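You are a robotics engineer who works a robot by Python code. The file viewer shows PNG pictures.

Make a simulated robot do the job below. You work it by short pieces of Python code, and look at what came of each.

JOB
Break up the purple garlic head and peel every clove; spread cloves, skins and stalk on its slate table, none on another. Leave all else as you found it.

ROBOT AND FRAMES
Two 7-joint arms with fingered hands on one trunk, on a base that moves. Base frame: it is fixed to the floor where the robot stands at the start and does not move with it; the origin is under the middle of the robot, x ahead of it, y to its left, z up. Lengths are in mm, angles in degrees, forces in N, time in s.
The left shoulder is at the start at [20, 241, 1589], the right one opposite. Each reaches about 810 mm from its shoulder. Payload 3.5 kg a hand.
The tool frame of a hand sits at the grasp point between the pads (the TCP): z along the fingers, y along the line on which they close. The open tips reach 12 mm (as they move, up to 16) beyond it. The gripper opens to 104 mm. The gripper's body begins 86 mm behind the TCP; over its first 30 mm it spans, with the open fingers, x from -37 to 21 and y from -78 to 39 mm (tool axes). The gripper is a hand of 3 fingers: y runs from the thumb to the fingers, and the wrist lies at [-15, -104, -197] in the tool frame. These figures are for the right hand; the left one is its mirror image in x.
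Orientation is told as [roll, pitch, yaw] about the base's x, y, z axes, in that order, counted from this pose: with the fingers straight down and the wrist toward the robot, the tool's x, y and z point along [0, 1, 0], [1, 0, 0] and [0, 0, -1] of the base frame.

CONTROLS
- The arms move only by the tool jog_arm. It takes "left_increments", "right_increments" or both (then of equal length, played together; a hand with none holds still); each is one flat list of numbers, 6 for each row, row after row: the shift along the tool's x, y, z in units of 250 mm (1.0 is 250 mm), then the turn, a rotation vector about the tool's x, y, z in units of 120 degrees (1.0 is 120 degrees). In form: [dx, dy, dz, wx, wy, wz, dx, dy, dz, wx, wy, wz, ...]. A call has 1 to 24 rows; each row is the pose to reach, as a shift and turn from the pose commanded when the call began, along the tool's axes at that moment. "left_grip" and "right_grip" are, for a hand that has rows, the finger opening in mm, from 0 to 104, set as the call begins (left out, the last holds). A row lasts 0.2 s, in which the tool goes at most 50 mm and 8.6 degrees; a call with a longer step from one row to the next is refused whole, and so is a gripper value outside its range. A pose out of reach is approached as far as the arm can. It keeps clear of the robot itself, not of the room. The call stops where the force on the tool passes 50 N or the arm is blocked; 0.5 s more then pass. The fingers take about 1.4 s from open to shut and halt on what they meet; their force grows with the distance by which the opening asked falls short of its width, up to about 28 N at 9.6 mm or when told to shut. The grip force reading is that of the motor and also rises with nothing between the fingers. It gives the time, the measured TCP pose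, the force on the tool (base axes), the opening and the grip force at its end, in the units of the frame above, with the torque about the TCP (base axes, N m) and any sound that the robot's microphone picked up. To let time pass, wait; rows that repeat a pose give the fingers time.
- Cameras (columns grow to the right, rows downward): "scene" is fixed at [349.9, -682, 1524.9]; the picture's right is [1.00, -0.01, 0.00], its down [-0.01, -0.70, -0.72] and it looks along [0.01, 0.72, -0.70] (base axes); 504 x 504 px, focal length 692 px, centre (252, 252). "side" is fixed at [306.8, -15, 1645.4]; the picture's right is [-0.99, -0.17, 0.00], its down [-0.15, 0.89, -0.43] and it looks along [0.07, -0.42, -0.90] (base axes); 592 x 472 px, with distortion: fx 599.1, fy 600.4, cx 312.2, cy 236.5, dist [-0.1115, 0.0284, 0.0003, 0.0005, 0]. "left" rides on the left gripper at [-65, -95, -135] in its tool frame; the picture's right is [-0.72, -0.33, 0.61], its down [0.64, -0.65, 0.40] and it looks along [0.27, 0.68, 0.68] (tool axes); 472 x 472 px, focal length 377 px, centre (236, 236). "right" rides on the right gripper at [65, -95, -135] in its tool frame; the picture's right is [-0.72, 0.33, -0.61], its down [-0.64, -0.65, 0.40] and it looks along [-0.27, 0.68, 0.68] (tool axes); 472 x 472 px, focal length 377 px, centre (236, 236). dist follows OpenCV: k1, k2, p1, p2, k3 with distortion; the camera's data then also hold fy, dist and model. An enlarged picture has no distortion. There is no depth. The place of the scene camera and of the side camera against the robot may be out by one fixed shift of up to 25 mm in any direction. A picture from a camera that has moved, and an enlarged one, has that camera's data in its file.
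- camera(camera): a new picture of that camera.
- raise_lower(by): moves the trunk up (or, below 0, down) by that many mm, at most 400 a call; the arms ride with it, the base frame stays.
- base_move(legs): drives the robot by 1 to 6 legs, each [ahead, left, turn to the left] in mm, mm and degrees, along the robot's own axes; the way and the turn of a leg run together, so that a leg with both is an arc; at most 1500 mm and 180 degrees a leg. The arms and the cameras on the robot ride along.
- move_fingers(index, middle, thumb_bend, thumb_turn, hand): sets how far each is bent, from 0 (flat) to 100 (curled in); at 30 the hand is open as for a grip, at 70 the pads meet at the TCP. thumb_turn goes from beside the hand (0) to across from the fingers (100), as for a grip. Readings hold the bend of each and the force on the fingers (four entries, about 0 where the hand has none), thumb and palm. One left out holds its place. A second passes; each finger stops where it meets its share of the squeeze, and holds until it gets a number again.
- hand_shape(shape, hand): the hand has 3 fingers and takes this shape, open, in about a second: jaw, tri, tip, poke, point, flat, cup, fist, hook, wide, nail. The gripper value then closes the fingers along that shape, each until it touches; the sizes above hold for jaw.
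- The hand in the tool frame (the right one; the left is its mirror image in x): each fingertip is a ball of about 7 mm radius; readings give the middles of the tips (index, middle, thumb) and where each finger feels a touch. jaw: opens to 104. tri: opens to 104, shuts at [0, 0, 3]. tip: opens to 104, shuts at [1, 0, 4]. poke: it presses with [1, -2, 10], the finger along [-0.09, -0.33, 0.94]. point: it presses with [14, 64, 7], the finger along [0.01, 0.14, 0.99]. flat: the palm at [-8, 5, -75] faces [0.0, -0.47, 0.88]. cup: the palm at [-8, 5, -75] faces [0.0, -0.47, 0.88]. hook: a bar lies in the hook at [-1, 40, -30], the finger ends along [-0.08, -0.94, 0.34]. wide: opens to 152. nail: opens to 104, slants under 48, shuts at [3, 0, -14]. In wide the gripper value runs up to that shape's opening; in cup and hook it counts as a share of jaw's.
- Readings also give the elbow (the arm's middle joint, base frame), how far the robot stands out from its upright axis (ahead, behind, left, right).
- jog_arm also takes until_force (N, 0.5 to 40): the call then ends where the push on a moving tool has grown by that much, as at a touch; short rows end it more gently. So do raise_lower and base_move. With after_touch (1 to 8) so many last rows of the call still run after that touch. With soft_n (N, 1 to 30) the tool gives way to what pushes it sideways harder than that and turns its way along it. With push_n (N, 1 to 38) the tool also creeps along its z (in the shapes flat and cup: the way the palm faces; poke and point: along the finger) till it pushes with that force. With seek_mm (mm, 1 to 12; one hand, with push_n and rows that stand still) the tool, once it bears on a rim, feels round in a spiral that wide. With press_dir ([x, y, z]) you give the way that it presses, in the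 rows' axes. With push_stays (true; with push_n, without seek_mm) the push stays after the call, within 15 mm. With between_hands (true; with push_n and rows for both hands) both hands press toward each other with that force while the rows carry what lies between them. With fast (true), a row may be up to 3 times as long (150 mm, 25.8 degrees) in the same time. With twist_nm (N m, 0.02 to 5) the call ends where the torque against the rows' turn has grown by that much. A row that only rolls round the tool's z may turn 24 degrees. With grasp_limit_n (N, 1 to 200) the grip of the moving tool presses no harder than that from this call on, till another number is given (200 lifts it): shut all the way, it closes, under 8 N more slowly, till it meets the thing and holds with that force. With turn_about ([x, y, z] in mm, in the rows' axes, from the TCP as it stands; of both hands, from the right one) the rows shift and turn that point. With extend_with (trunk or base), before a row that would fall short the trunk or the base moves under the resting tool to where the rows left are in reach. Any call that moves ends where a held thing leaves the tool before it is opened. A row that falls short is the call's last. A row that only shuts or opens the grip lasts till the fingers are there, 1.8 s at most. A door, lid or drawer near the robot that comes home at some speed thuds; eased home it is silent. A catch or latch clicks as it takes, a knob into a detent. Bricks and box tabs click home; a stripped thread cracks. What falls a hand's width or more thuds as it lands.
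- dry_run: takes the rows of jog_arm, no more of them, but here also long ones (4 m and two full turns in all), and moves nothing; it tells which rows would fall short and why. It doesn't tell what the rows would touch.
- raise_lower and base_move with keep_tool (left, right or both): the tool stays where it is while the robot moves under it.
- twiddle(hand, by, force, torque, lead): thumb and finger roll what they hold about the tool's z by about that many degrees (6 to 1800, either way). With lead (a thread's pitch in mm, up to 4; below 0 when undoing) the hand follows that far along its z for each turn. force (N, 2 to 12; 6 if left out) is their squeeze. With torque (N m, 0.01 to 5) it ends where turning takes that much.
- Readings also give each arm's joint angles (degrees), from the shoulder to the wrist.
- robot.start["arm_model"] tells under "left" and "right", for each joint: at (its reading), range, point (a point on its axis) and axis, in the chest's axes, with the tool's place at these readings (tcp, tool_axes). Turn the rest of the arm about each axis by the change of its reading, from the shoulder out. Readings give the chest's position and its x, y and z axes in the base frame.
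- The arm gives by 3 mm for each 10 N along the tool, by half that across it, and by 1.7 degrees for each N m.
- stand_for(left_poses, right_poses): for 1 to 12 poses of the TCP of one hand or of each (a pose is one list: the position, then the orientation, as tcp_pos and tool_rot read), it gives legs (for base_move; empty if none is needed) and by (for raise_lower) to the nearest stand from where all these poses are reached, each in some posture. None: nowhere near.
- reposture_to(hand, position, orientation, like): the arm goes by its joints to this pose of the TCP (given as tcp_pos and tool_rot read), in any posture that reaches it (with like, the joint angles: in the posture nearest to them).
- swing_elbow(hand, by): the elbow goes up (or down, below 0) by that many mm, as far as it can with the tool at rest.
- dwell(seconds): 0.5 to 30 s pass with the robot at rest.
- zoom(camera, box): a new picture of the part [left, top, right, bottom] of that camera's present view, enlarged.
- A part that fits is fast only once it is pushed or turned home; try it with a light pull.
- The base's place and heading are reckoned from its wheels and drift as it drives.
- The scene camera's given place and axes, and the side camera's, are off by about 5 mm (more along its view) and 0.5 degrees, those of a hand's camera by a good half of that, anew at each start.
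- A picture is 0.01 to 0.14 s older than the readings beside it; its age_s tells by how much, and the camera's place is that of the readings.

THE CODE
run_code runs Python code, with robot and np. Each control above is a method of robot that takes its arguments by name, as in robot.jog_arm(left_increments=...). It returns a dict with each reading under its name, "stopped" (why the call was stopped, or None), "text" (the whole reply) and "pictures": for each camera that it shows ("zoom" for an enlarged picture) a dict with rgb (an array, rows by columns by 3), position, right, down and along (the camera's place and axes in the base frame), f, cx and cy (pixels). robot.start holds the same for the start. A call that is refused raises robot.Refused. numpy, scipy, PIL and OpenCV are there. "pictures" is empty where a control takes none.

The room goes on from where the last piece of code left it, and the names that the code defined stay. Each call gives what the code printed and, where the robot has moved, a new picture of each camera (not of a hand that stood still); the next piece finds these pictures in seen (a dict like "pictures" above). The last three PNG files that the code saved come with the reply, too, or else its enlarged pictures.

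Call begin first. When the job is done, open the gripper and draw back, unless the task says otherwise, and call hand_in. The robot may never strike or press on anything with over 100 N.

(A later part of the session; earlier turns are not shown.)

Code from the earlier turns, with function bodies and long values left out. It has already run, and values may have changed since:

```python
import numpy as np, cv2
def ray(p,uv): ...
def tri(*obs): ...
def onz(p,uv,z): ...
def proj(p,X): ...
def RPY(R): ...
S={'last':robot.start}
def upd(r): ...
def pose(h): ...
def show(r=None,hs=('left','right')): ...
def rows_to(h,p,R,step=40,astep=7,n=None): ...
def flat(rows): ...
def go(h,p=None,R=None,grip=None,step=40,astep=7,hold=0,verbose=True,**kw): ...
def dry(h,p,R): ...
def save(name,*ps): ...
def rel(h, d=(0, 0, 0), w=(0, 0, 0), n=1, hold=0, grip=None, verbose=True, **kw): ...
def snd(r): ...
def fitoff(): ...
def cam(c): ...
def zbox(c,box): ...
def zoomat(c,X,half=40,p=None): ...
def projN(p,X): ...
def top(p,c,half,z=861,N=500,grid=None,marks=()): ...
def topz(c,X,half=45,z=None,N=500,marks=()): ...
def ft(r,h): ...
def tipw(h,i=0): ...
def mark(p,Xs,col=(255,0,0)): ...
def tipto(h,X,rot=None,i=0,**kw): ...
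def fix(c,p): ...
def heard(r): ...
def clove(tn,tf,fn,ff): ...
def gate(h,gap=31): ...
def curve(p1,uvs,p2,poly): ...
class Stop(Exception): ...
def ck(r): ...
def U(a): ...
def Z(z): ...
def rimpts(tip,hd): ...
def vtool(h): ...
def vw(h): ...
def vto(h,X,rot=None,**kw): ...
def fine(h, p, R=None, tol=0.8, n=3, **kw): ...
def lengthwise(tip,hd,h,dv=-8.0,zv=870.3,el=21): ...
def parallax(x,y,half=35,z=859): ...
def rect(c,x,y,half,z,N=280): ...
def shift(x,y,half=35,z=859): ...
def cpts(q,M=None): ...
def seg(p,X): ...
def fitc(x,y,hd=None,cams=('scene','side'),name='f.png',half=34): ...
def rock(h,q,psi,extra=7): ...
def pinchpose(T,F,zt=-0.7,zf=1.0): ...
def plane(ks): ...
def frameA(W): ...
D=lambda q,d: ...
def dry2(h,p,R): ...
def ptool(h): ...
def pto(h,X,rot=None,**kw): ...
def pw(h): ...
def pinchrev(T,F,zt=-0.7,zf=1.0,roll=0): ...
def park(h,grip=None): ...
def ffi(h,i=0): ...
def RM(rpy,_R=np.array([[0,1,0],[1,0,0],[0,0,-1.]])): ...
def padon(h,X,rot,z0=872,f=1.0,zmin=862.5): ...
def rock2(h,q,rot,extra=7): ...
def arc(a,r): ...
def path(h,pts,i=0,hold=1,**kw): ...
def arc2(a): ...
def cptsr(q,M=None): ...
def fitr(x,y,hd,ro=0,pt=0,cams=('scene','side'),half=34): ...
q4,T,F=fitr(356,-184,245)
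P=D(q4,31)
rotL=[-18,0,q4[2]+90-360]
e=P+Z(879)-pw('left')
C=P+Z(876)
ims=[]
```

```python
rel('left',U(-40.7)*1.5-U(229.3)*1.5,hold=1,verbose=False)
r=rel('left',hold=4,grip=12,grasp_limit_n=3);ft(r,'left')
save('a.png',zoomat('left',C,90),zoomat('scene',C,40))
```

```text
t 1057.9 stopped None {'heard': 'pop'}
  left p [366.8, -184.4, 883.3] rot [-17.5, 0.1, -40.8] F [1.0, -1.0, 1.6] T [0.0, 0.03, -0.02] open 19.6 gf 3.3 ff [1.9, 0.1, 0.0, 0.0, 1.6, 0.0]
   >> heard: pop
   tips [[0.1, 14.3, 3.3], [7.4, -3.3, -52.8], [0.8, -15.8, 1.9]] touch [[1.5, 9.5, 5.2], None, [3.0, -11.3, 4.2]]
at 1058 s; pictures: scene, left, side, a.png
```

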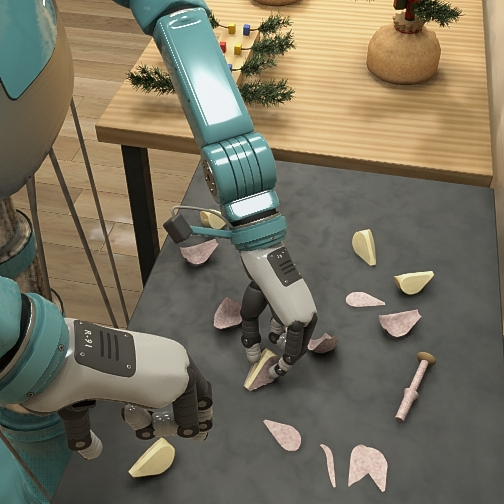

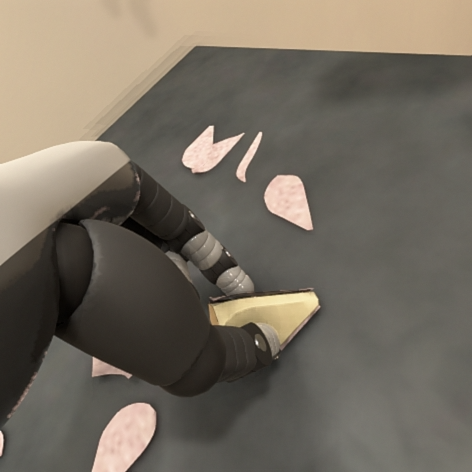

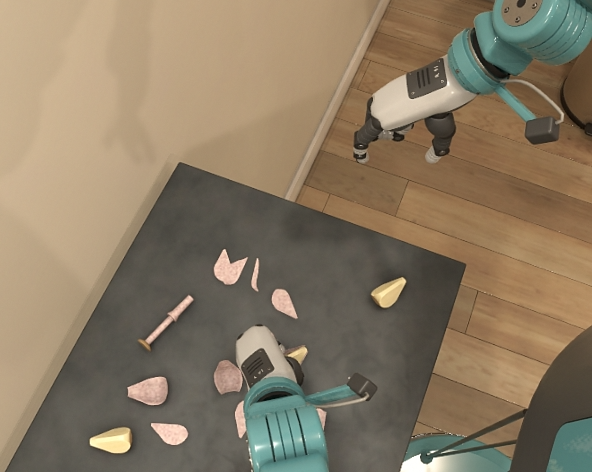

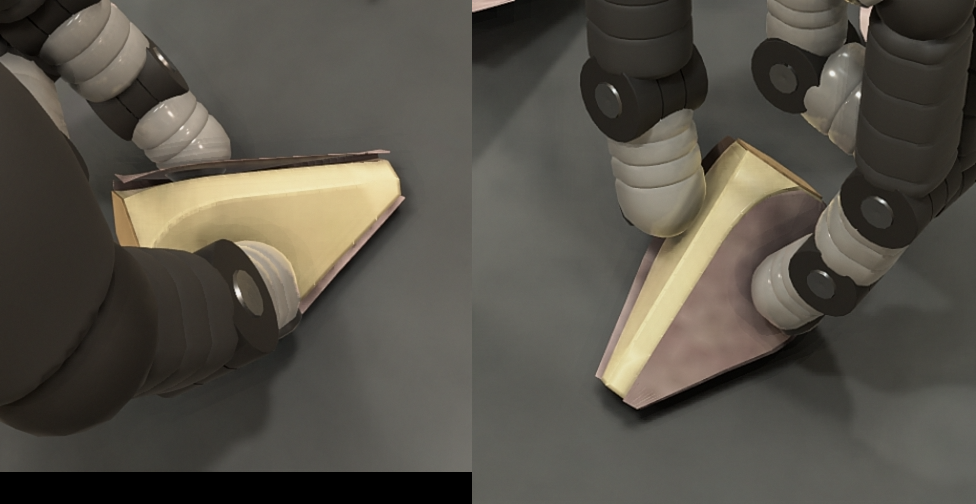

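```python
r=rel('left',hold=4,grip=52);print(heard(r))
ck(rel('left',[5,10,50],n=6,verbose=False))
a=zoomat('left',C,90)
ck(go('left',[370,0,1010],[0,0,-40],verbose=False));park('left')
sa=zoomat('scene',C,40);sb=zoomat('side',C,40)
save('a.png',a,sa,sb);save('b.png',top(sb,C,45,z=861),top(sa,C,45,z=861))
```

```text
t 1060.3 stopped None {}
  left p [366.7, -184.3, 883.0] rot [-17.5, 0.2, -40.8] F [0.5, -0.2, -0.7] T [0.02, 0.01, 0.0] open 50.6 gf 0.1 ff [0.0, 0.0, 0.0, 0.0, 0.0, 0.1]
None
at 1064 s; pictures: scene, left, side, a.png, b.png
```

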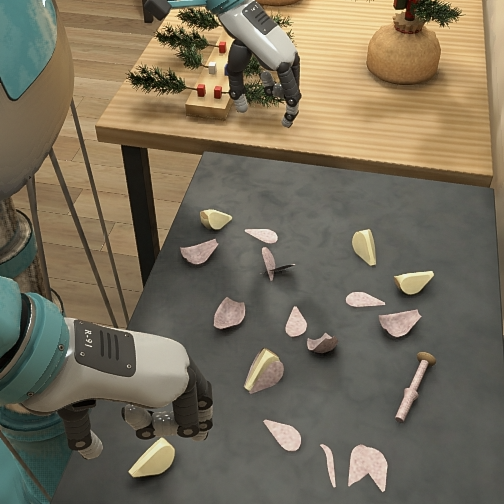

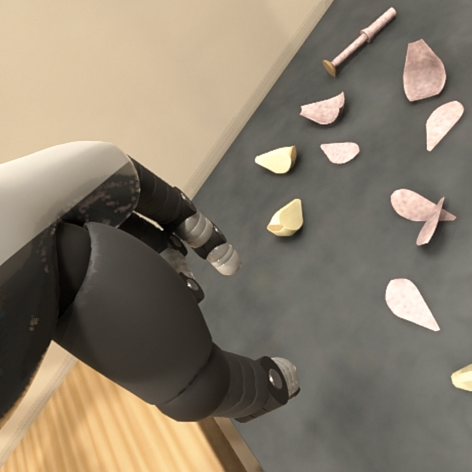

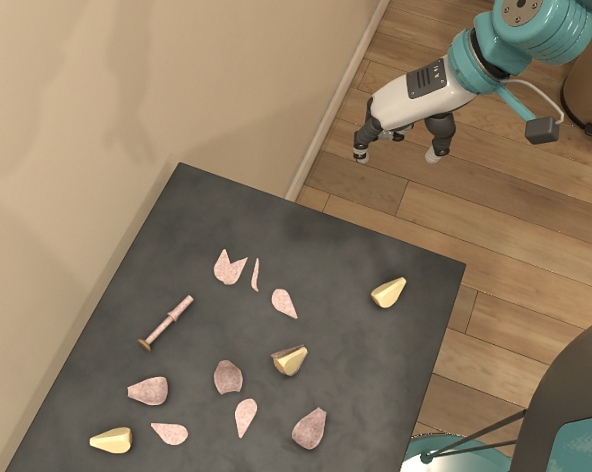

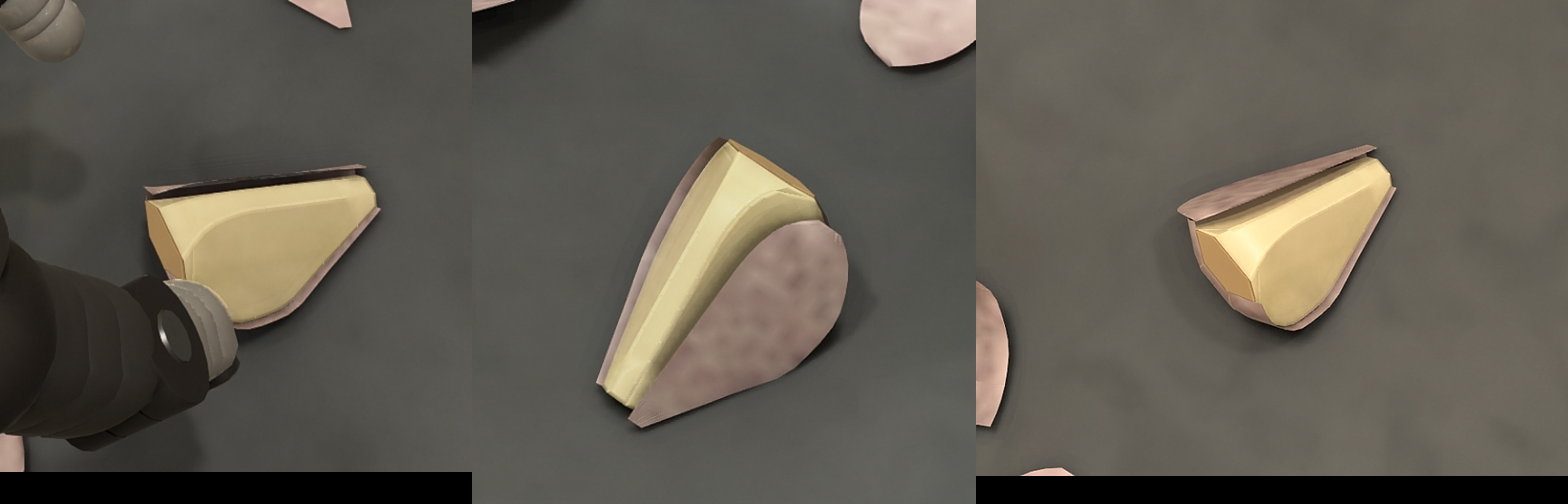

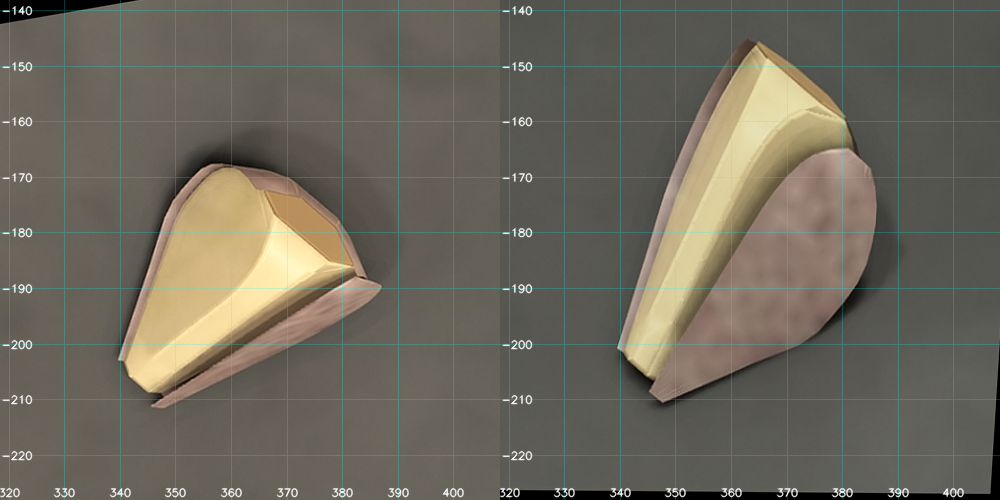

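```python
q4=np.array([363,-184.3,227.9,0,0]);hd=q4[2];rot=[0,0,hd-180]
rel('right',hold=6,grip=13,grasp_limit_n=200,verbose=False)
X=D(q4,34)+[2,1.5,0]
ck(go('right',[330,-290,1000],rot,verbose=False))
ck(tipto('right',X+Z(940),rot,verbose=False))
ck(tipto('right',X+Z(901),rot,step=8,hold=1,until_force=2,verbose=False))
e=X+Z(901)-tipw('right',0);print(e);ck(rel('right',e,hold=1,verbose=False));print(tipw('right',0),tipw('right',2))
ck(go('left',[400,-10,1000],[0,0,-60],verbose=False))
C=D(q4,30)+Z(885)
sa=zoomat('scene',C,40);sr=zoomat('right',C,90);sl=zoomat('left',C,60)
Mk=[D(q4,34)+Z(901),D(q4,34)+Z(887),D(q4,0)+Z(863),D(q4,42.5)+Z(888)]
save('a.png',mark(sa,Mk),mark(sr,Mk),mark(sl,Mk))
```

```text
[ 0.   2.5 -0.4]
[ 369.6 -177.7  900.3] [ 352.2 -199.1  899.1]
at 1074 s; pictures: scene, right, left, side, a.png
```

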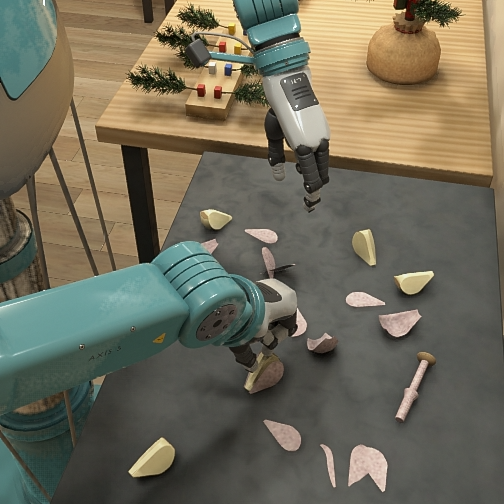

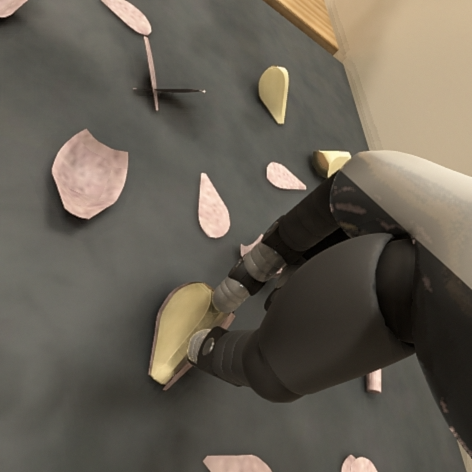

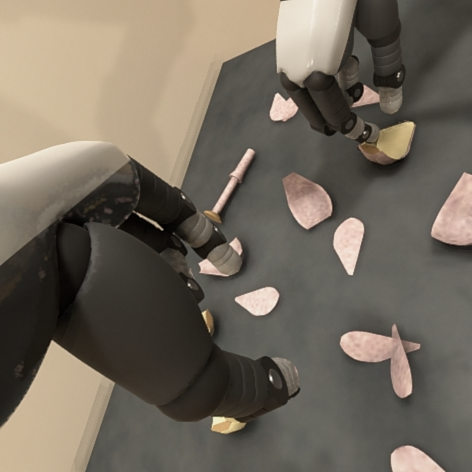

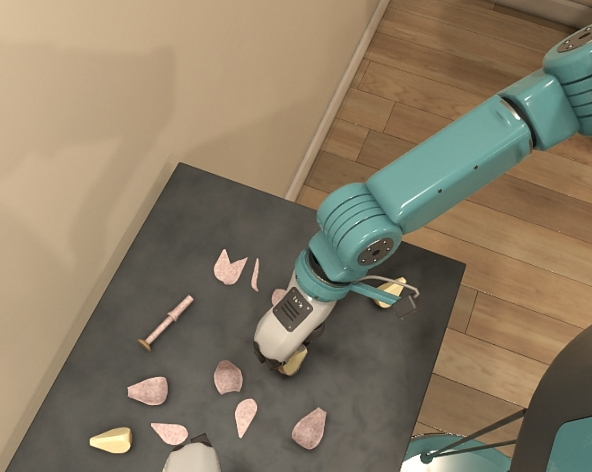

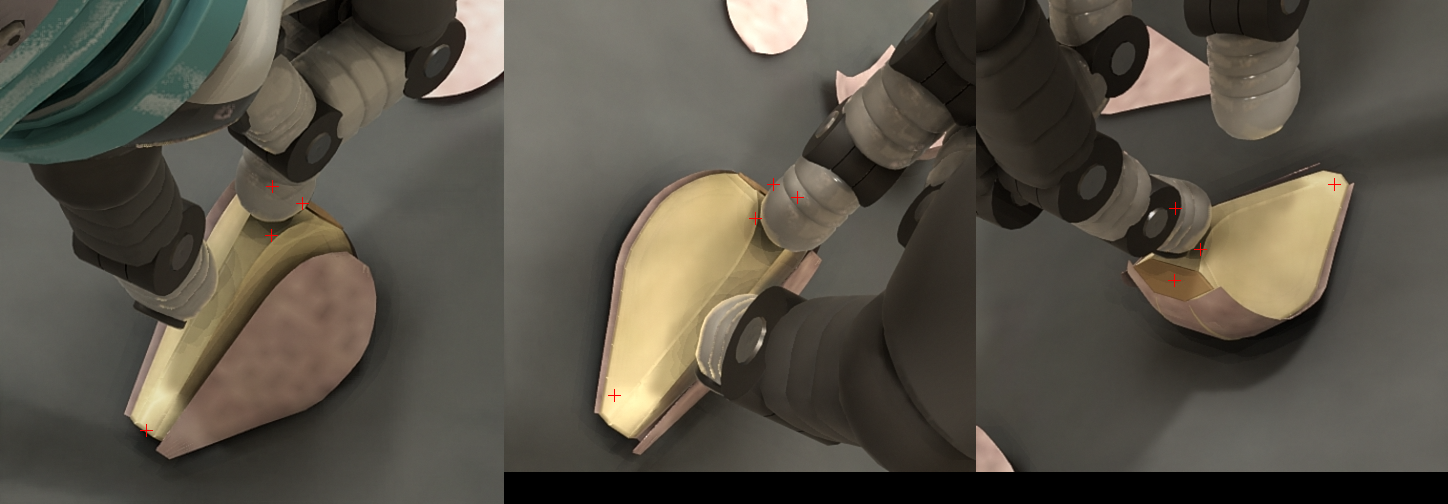

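```python
for k in range(8):
    r=rel('right',[0,0,-1],hold=1,verbose=False)
    if ffi('right')>0.8:break
print(tipw('right',0),ffi('right'),r.get('right_touch'),heard(r))
t0=tipw('right',0)
def arc2(a): return t0-U(hd)*30*np.sin(np.radians(a))+Z(30*(np.cos(np.radians(a))-1)-0.6)
a=zoomat('scene',C,40)
r=path('right',[arc2(a_) for a_ in(2,4,6,8,10,12,14,16)])
b=zoomat('scene',C,40)
r=path('right',[arc2(a_) for a_ in(18,20,22,24,26,28,30)])
save('a.png',a,b,zoomat('scene',C,40));save('b.png',zoomat('right',C,100),zoomat('left',C,60))
```

```text
[ 367.6 -177.6  899.7] 1.8 [[4.5, 15.4, 13.0], None, None] None
t 1077.3 stopped None {}
  right p [363.2, -182.4, 900.5] rot [0.0, 0.0, 47.9] F [0.4, 0.4, -0.1] T [-0.01, 0.01, -0.01] open 13.1 gf 0.0 ff [0.0, 0.0, 0.1, 0.1, 0.1, 0.0]
   tips [[-0.1, 13.2, 4.2], [-9.0, -3.9, -46.2], [-0.1, -14.4, 4.3]] touch None
  tip [ 372.1 -172.7  896.3]
t 1079.0 stopped None {}
  right p [371.3, -176.7, 899.3] rot [0.0, 0.0, 47.9] F [-0.5, 0.3, 1.1] T [0.02, 0.02, 0.03] open 13.2 gf 0.0 ff [0.1, 0.1, 0.0, 0.0, 0.4, 0.0]
   tips [[-0.1, 13.2, 4.2], [-9.0, -3.9, -46.2], [-0.1, -14.4, 4.3]] touch None
  tip [ 380.2 -167.   895.1]
at 1079 s; pictures: scene, right, side, a.png, b.png
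```

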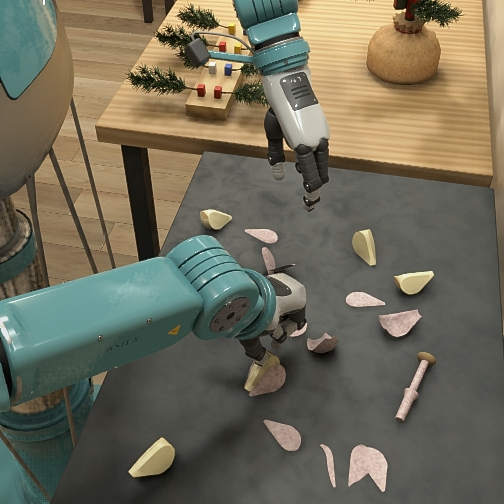

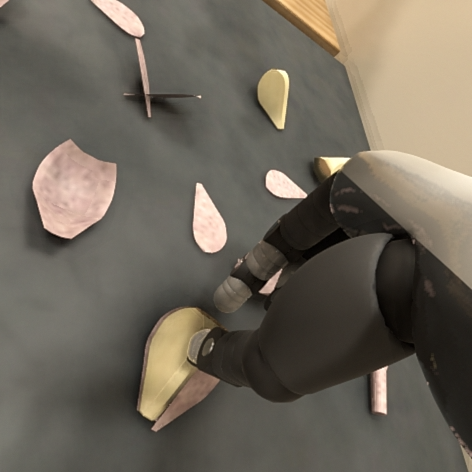

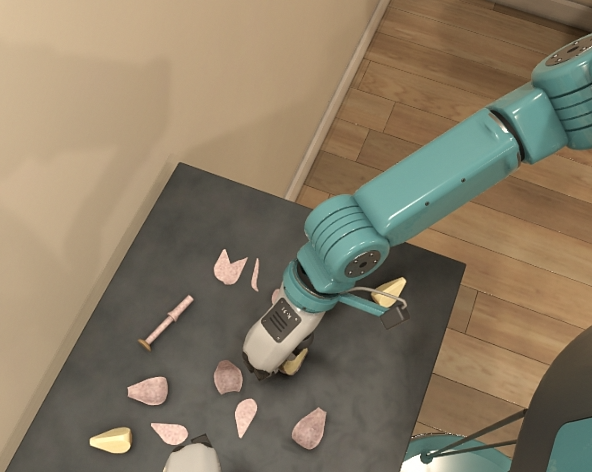

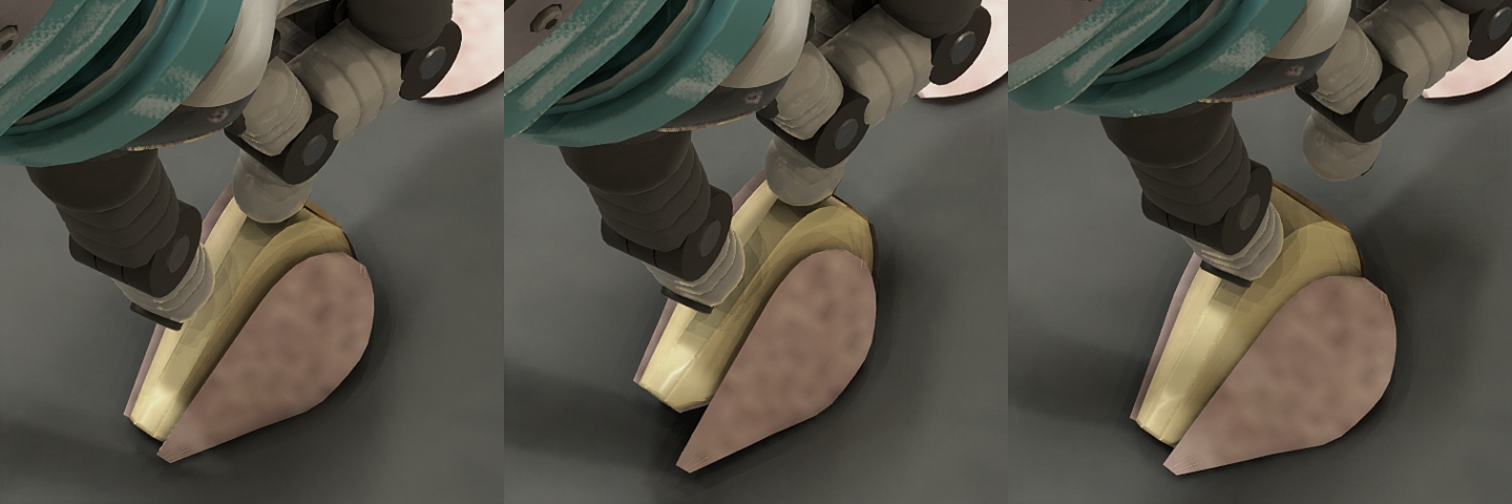

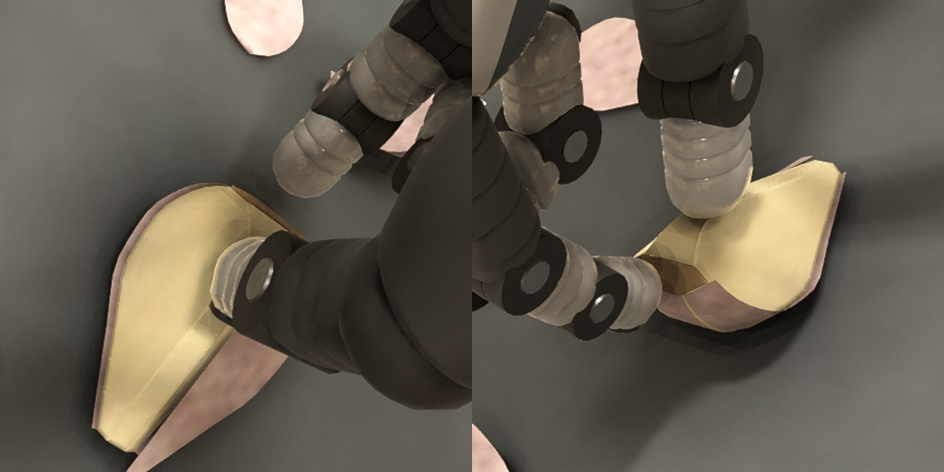

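```python
def thf(h): return S['last'][h+'_finger forces'][4]
ims=[]
r=rel('right',[0,0,-0.8],hold=1,verbose=False);print(thf('right'),tipw('right',2),r.get('right_touch'))
for k in range(7):
    f=thf('right');dz=np.clip((f-1.5)*0.5,-0.9,0.6)-(0.0 if k<2 else 0.35)
    r=rel('right',U(48)*2.2+Z(dz),n=2,hold=1,verbose=False);print(k,thf('right'),tipw('right',2),r.get('right_touch'),heard(r))
    if k in(2,4,6):ims.append(zoomat('scene',C,40))
save('a.png',*ims);save('b.png',zoomat('right',C,100),zoomat('left',C,60))
```

```text
0.2 [ 361.4 -187.5  894.7] None
0 2.6 [ 362.5 -186.5  894.1] [None, None, [0.7, -13.1, 10.3]] None
1 1.5 [ 364.2 -183.8  895.5] [None, None, [1.3, -15.1, 10.3]] None
2 2.4 [ 365.6 -182.5  895.9] [None, None, [0.0, -15.5, 10.3]] None
3 2.3 [ 367.2 -181.2  895.4] [None, None, [0.8, -16.7, 12.9]] None
4 3.0 [ 370.2 -179.1  896.1] [None, None, [0.4, -17.4, 11.7]] None
5 2.1 [ 371.2 -175.9  895. ] [None, None, [1.5, -17.0, 12.4]] None
6 2.6 [ 369.8 -175.7  895.7] [None, None, [1.8, -17.9, 11.3]] None
at 1086 s; pictures: scene, right, side, a.png, b.png
```

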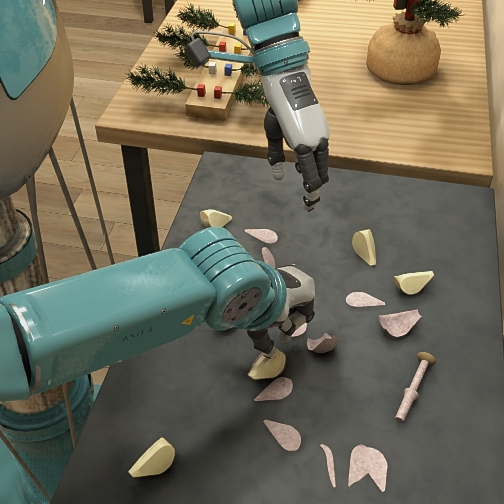

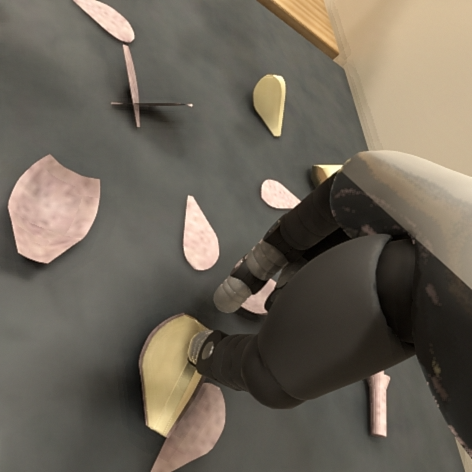

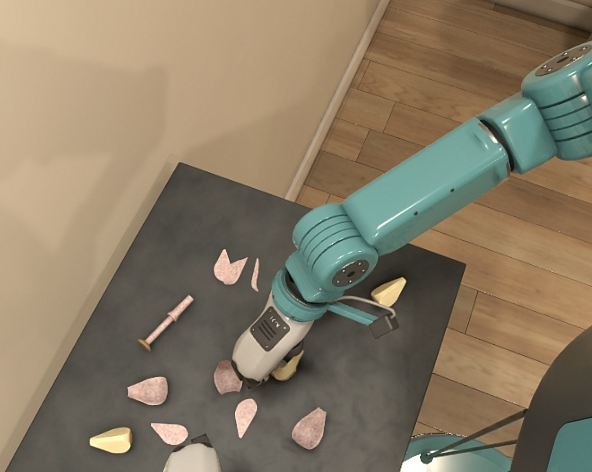

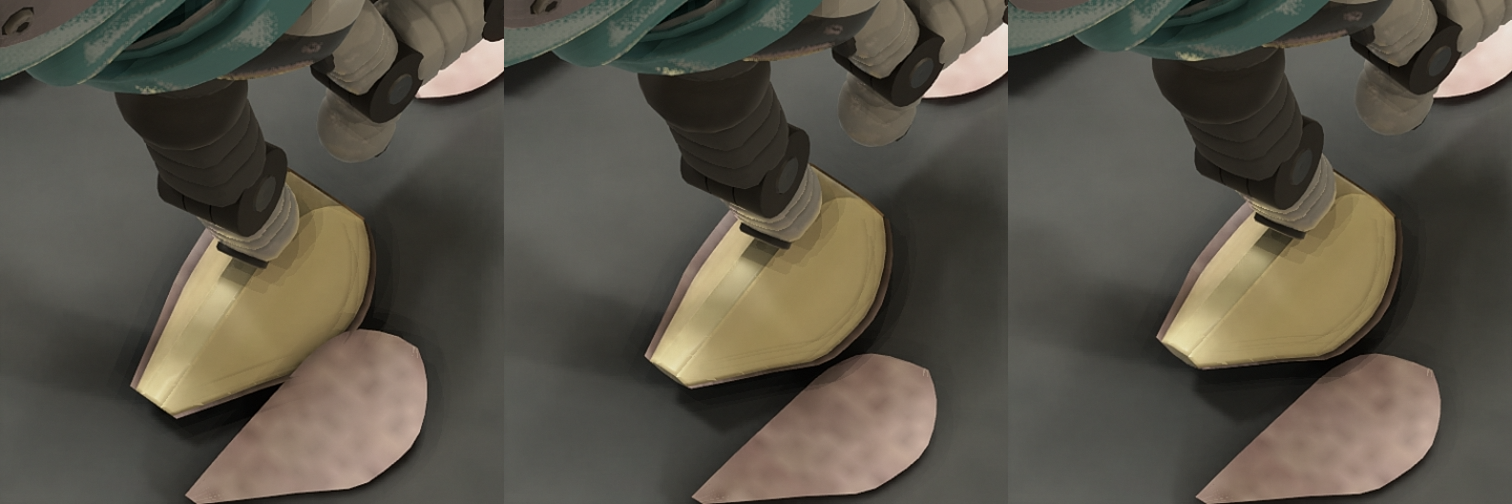

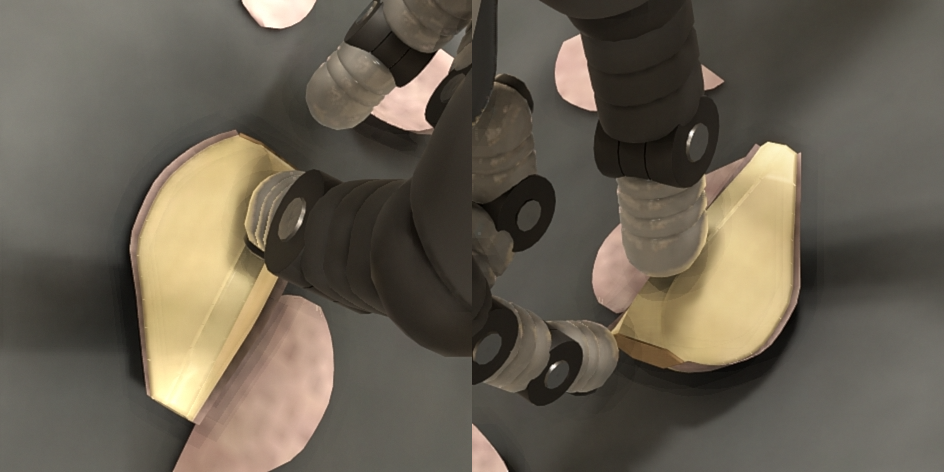

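```python
r=rel('right',U(48)*2.5+Z(-0.2),n=2,hold=1);print(thf('right'),heard(r))
r=rel('right',U(48)*1+Z(4),n=5);ck(rel('right',[0,0,50],n=6,verbose=False))
ck(go('right',[270,-390,1070],[0,0,10],grip=63,verbose=False))
C=np.array([366,-182,875.])
sa=zoomat('scene',C,36);sb=zoomat('side',C,36);sl=zoomat('left',C,60)
save('a.png',sa,sb,sl)
```

```text
t 1086.6 stopped None {'heard': 'pop'}
  right p [381.8, -164.3, 898.9] rot [0.0, 0.3, 47.8] F [-0.9, 0.0, 4.3] T [-0.05, 0.04, 0.01] open 15.1 gf 0.0 ff [0.0, 0.0, 0.0, 0.0, 4.0, 0.0]
   >> heard: pop
4.0 pop
t 1088.1 stopped None {}
  right p [382.8, -162.3, 901.0] rot [0.0, 0.1, 47.9] F [-0.5, -0.1, 0.5] T [-0.05, -0.03, 0.0] open 15.0 gf 0.0 ff [0.1, 0.1, 0.0, 0.0, 0.0, 0.0]
at 1092 s; pictures: scene, right, side, a.png
```

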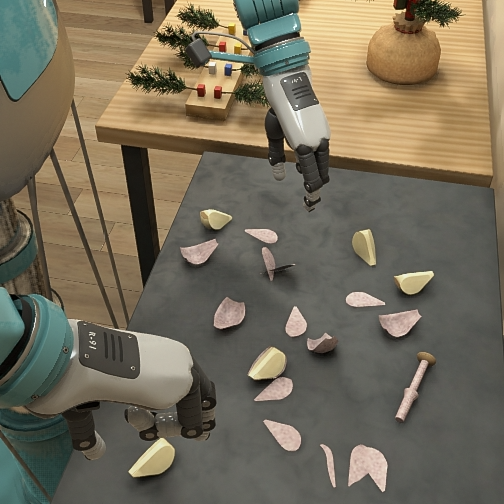

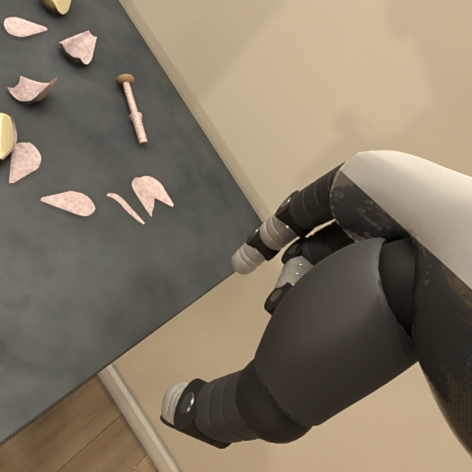

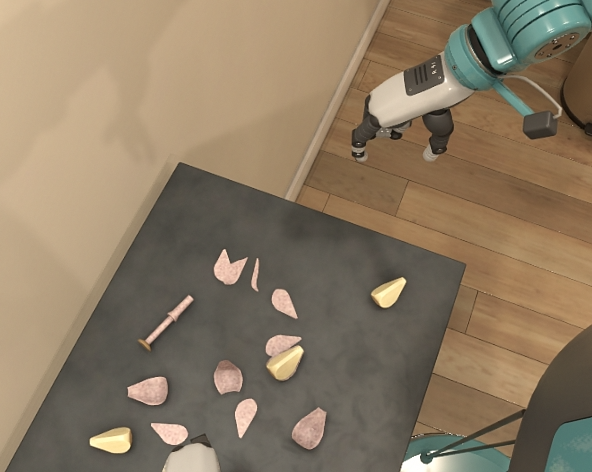

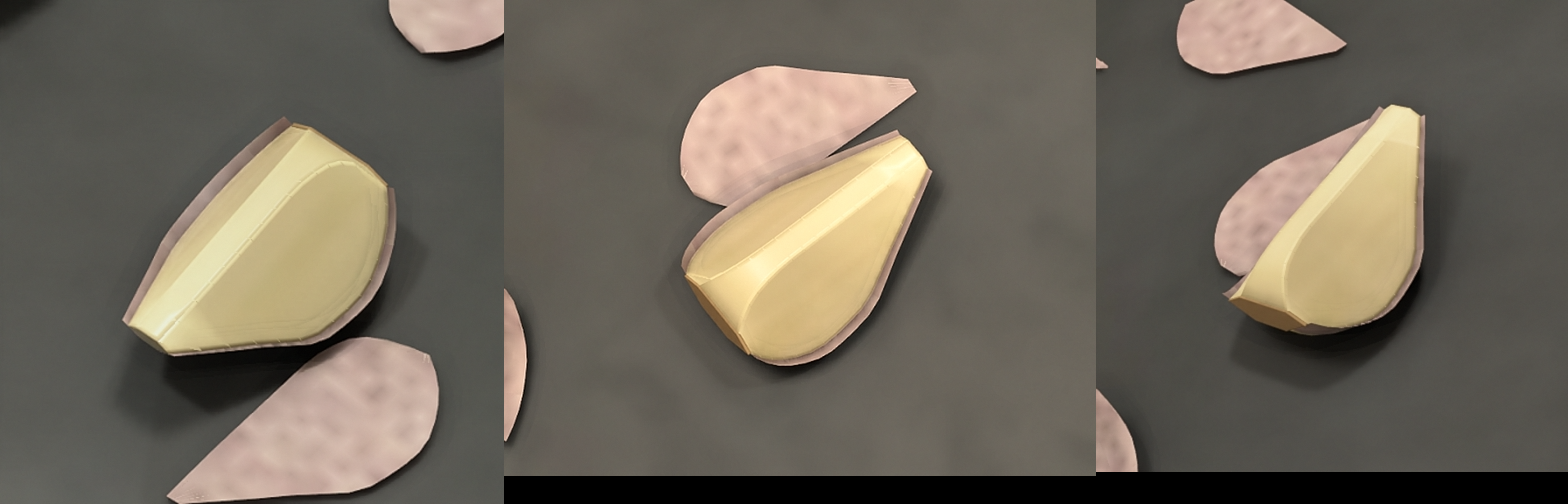

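```python
Tt=tri((sa,(148,338)),(sb,(410,152)));Ft=tri((sa,(346,153)),(sb,(219,313)));print(Tt,Ft,tri((sb,(211,317)),(sl,(172,312))))
T=Tt[0];F=Ft[0]+Z(-3)
G,R,th,ix=pinchpose(T,F,zt=-0.3,zf=0.3);G=G+[2,1.5,0];print(G,th,ix)
ck(go('right',[330,-290,1000],R,verbose=False))
ck(go('right',G+Z(60),R,verbose=False))
ck(go('right',G+Z(20),R,step=8,hold=1,until_force=3,verbose=False));fine('right',G+Z(20))
ck(go('right',G,R,step=3,hold=1,until_force=2));r=fine('right',G,tol=0.9,n=2);ft(r,'right');print(tipw('right',0),tipw('right',2))
C=(T+F)/2
sa=zoomat('scene',C,42);sr=zoomat('right',C,110);sl=zoomat('left',C,80)
ax=(T-F)/np.linalg.norm(T-F);Mk=[T+ax*13,F-ax*13,T,F]
save('a.png',mark(sa,Mk),sr,mark(sl,Mk))
```

```text
(array([ 348. , -201.5,  879.9]), array([0., 0.])) (array([ 380. , -164.1,  879. ]), array([1.1, 1.1])) (array([ 379.6, -162.5,  882.7]), array([0.4, 0.4]))
[ 365.7 -181.7  881.6] [ 342.8 -207.5  880.2] [ 384.2 -159.2  875.8]
t 1098.6 stopped None {}
  right p [365.6, -182.4, 902.4] rot [0.1, 2.8, 49.7] F [0.3, -0.4, -0.1] T [0.02, -0.01, 0.03] open 61.2 gf 0.1 ff [0.1, 0.1, 0.0, 0.0, 0.1, 0.0]
t 1100.6 stopped None {}
  right p [365.2, -181.4, 881.2] rot [0.2, 2.9, 49.1] F [-0.4, 0.5, -0.7] T [0.03, 0.01, 0.0] open 61.2 gf 0.1 ff [0.1, 0.1, 0.0, 0.0, 0.0, 0.0]
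t 1100.6 stopped None {}
  right p [365.2, -181.4, 881.2] rot [0.2, 2.9, 49.1] F [-0.4, 0.5, -0.7] T [0.03, 0.01, 0.0] open 61.2 gf 0.1 ff [0.1, 0.1, 0.0, 0.0, 0.0, 0.0]
   tips [[0.5, 38.7, 4.8], [-9.0, -3.9, -46.2], [0.2, -39.1, 3.4]] touch None
[ 390.  -152.   874.4] [ 339.4 -210.9  879.8]
at 1101 s; pictures: scene, right, side, a.png
```

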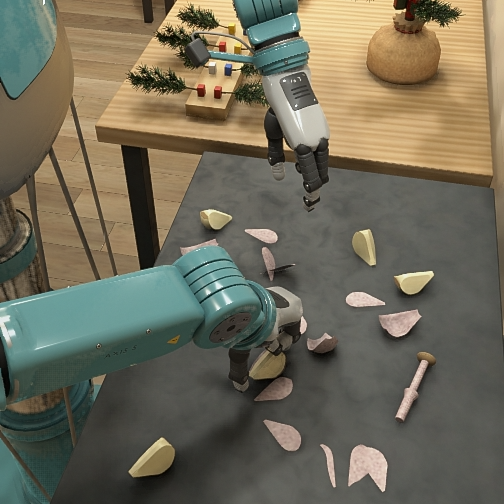

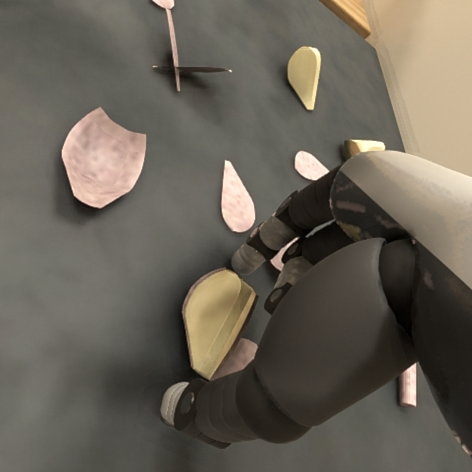

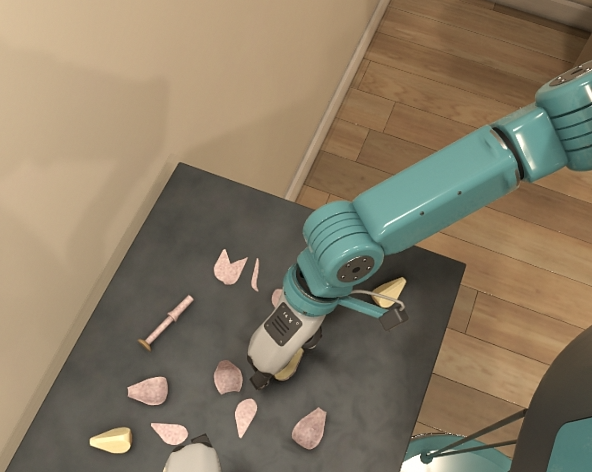

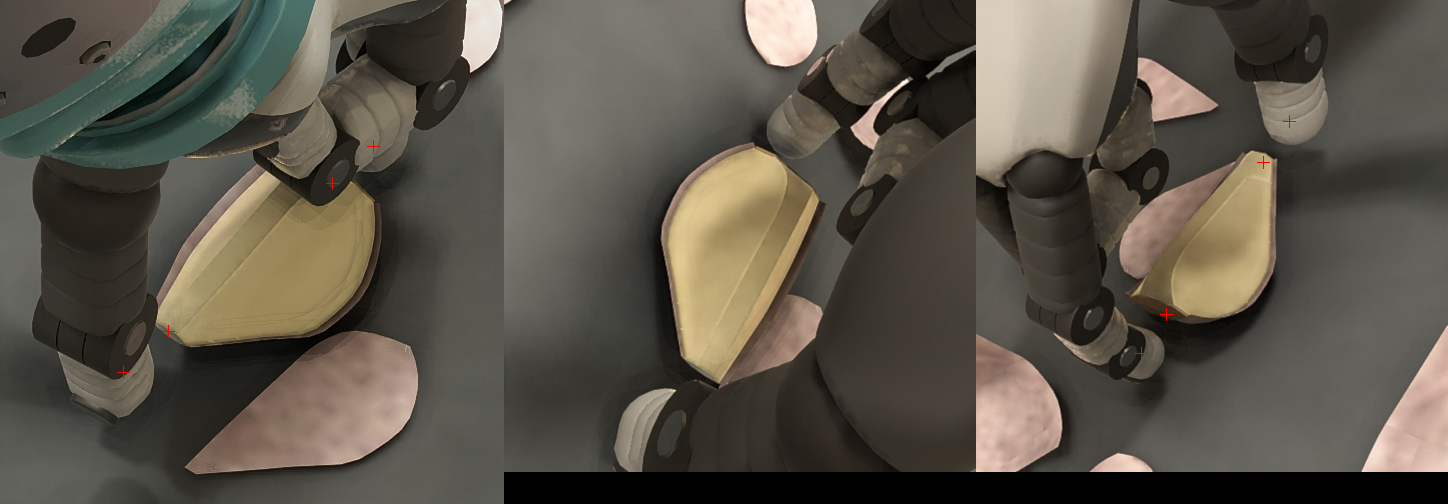

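```python
p_,R_=pose('right')
go('right',p_+[0.5,0.5,1.3],[0,1,49.3],hold=2);print(tipw('right',0),tipw('right',2))
r=rel('right',hold=3,grip=53,grasp_limit_n=3);ft(r,'right')
save('a.png',mark(zoomat('scene',C,42),[T+ax*9]),zoomat('right',C,110),zoomat('left',C,80))
```

```text
t 1101.3 stopped None {}
  right p [365.3, -181.8, 883.3] rot [-0.1, 1.0, 49.3] F [0.1, 0.2, 0.4] T [0.01, 0.0, 0.0] open 61.2 gf 0.2 ff [0.0, 0.0, 0.0, 0.0, 0.1, 0.1]
[ 390.1 -152.2  877.8] [ 339.6 -211.4  880.6]
t 1102.7 stopped None {}
  right p [365.4, -181.5, 883.4] rot [-0.1, 1.0, 49.3] F [0.2, 0.6, 0.1] T [-0.01, 0.0, -0.02] open 52.6 gf 0.1 ff [0.0, 0.0, 0.0, 0.0, 0.0, 0.0]
   tips [[0.2, 33.2, 4.2], [-9.0, -3.9, -46.2], [0.5, -34.7, 2.6]] touch None
at 1103 s; pictures: scene, right, side, a.png
```

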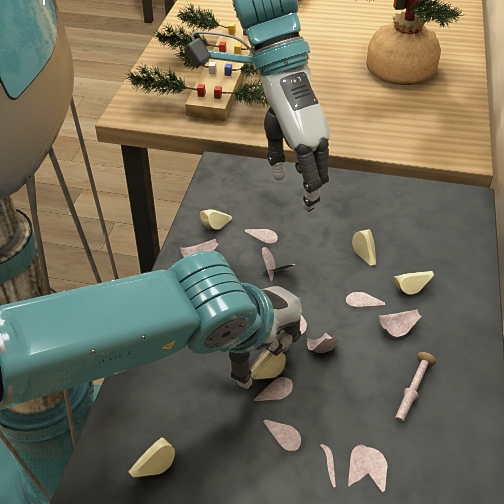

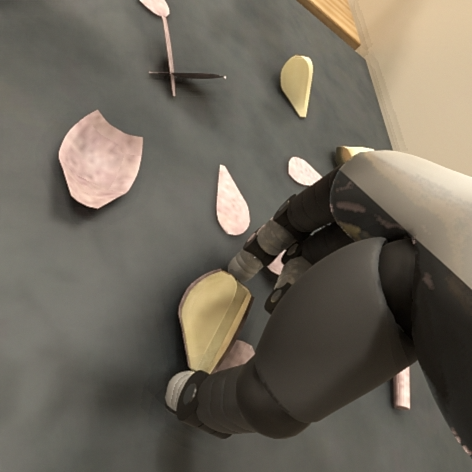

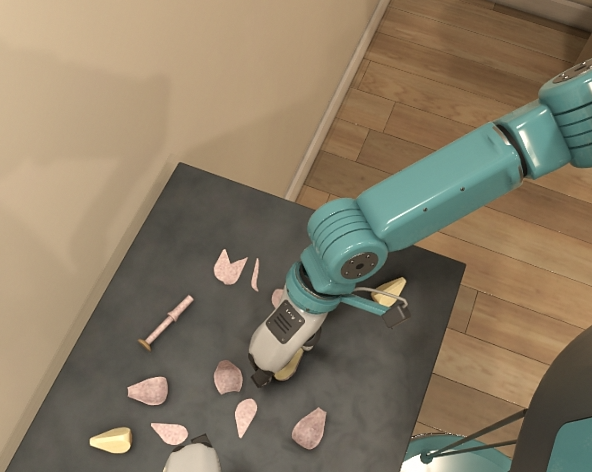

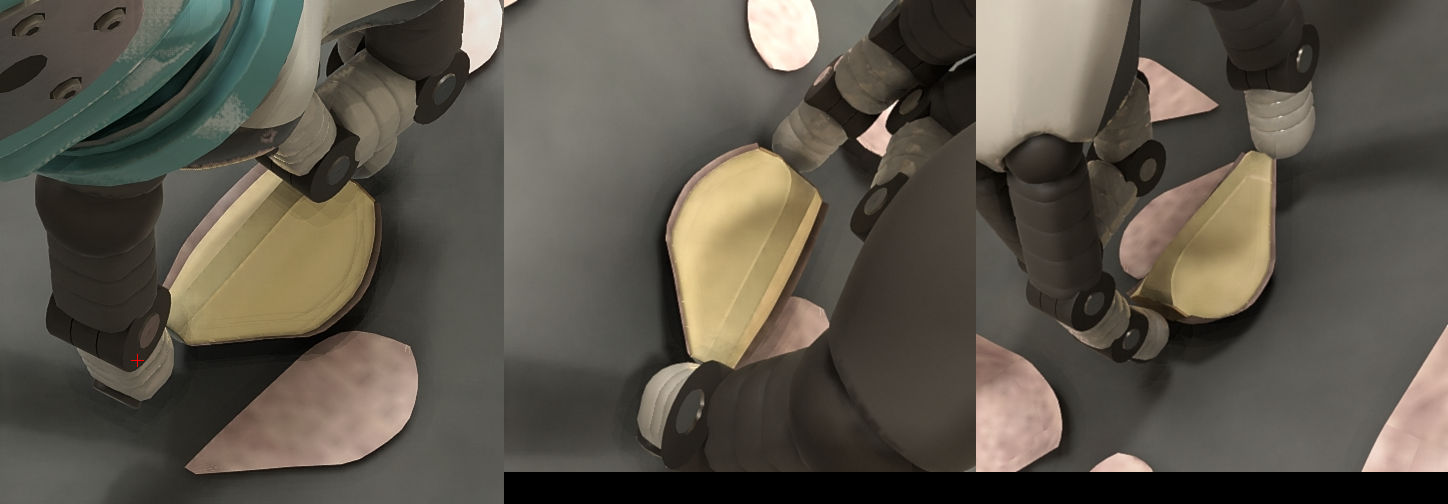

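```python
r=rel('right',[0,0,-0.5],hold=1,verbose=False)
r=rel('right',hold=5,grip=41,grasp_limit_n=3);ft(r,'right')
a=zoomat('left',C,80)
if r['right_opening']>43:
    r=rel('right',[0,0,8],n=8);r=rel('right',[0,0,22],n=8,hold=1);ft(r,'right')
save('a.png',a,zoomat('scene',C+Z(10),48),zoomat('left',C+Z(10),85))
```

```text
t 1105.0 stopped None {}
  right p [365.4, -181.5, 883.6] rot [-0.1, 1.0, 49.3] F [-0.1, 0.1, 0.8] T [0.01, -0.02, -0.03] open 45.7 gf 3.0 ff [2.9, 0.0, 0.1, 0.0, 3.0, 0.1]
   tips [[0.0, 30.0, 3.7], [-9.5, -3.8, -51.7], [0.1, -30.6, 2.1]] touch [[-0.4, 24.3, 5.2], None, [0.4, -25.3, 2.0]]
t 1106.9 stopped None {}
  right p [365.3, -181.6, 890.8] rot [-0.1, 1.0, 49.3] F [0.9, -0.3, -0.1] T [-0.01, 0.01, 0.0] open 46.6 gf 2.9 ff [3.3, 0.0, 0.0, 0.1, 3.2, 0.1]
t 1108.8 stopped None {}
  right p [365.6, -180.7, 912.5] rot [-0.1, 1.0, 49.4] F [-1.1, 0.5, 0.7] T [0.01, -0.04, 0.01] open 46.6 gf 3.3 ff [3.2, 0.1, 0.0, 0.0, 3.1, 0.0]
   tips [[-0.7, 29.4, 3.7], [-8.6, -3.8, -52.8], [0.1, -30.6, 2.1]] touch [[-0.3, 23.9, 4.4], None, [-0.1, -24.8, 1.8]]
at 1109 s; pictures: scene, right, side, a.png
```

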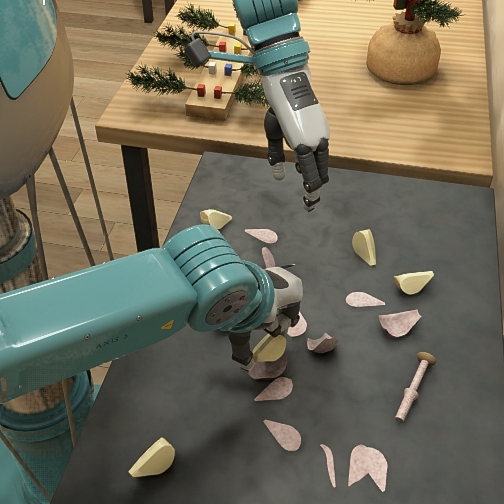

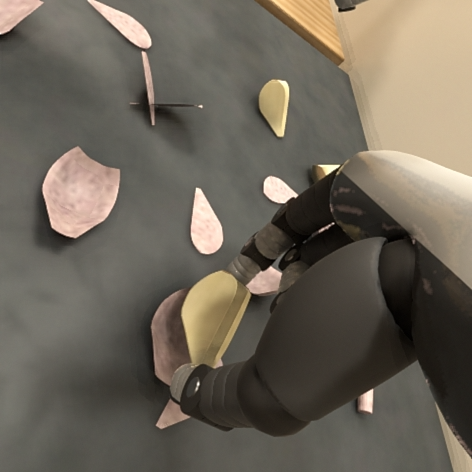

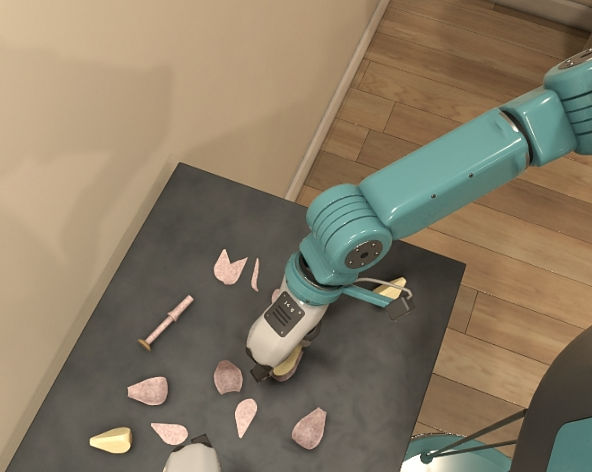

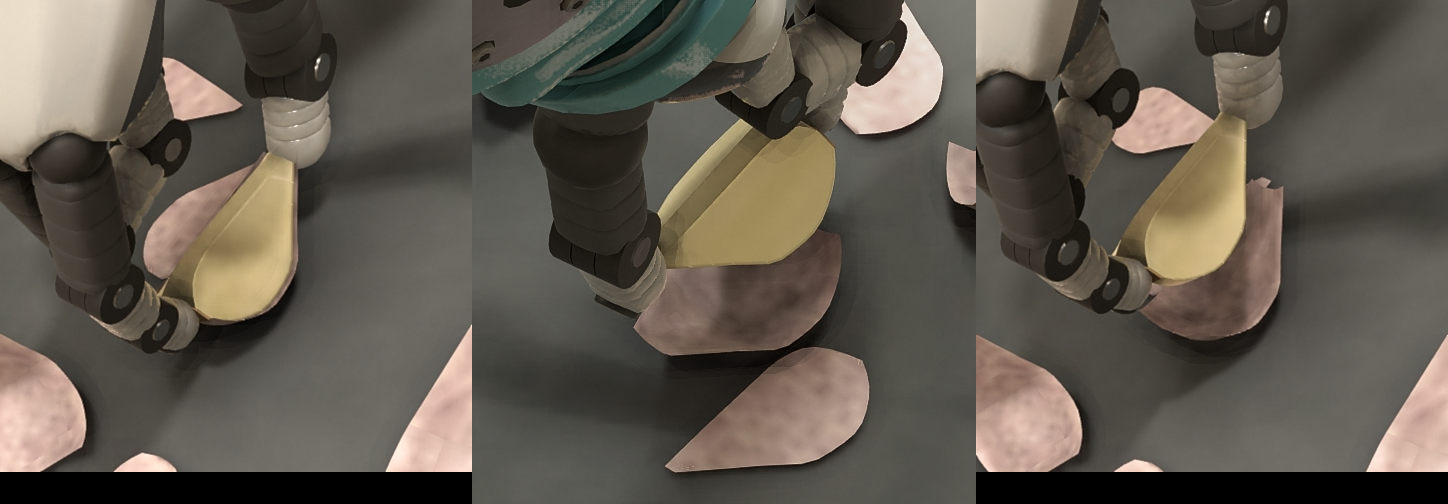

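```python
ck(go('right',[322,-322,914],step=14,hold=1,verbose=False))
ck(go('right',[322,-322,887],step=5,hold=1,until_force=2))
r=go('right',[322,-322,878.5],step=0.7,until_force=1.5);ft(r,'right')
assert r['right_tcp_pos'][2]<884
r=rel('right',hold=4,grip=64);print(heard(r))
ck(rel('right',[0,0,50],n=8,verbose=False))
ck(go('right',[270,-420,1070],[0,0,10],verbose=False));park('left')
a=cam('scene');b=cam('side')
save('a.png',top(a,[430,-130,0],260,N=800),top(b,[430,-130,0],260,N=800))
save('b.png',topz('side',[455,-302,861],50),topz('side',[372,-200,861],50),topz('scene',[455,-302,861],50))
```

```text
t 1113.0 stopped None {}
  right p [321.8, -321.0, 885.6] rot [-0.1, 1.0, 49.4] F [-0.1, -0.5, -0.6] T [0.0, -0.02, -0.02] open 46.6 gf 3.7 ff [3.0, 0.0, 0.0, 0.1, 3.2, 0.1]
t 1115.5 stopped stopped in row 10 (right hand): the force on the tool changed by as much as was asked; the commanded pose now lies on the row's line, as far along as the tool got {}
  right p [321.7, -322.1, 880.8] rot [-0.2, 1.0, 49.4] F [-0.8, 1.0, -0.1] T [0.02, -0.01, -0.02] open 46.6 gf 2.6 ff [3.2, 0.0, 0.0, 0.0, 3.1, 0.0]
   tips [[0.8, 29.4, 4.1], [-8.6, -3.8, -52.8], [0.1, -30.6, 2.1]] touch [[0.0, 24.0, 4.1], None, [-0.2, -25.7, 2.1]]
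t 1117.6 stopped None {}
  right p [321.8, -322.1, 880.6] rot [-0.2, 1.0, 49.4] F [-0.1, 0.7, -0.6] T [0.07, -0.01, -0.03] open 62.3 gf 0.0 ff [0.1, 0.0, 0.0, 0.0, 0.0, 0.0]
None
at 1123 s; pictures: scene, right, left, side, a.png, b.png
```

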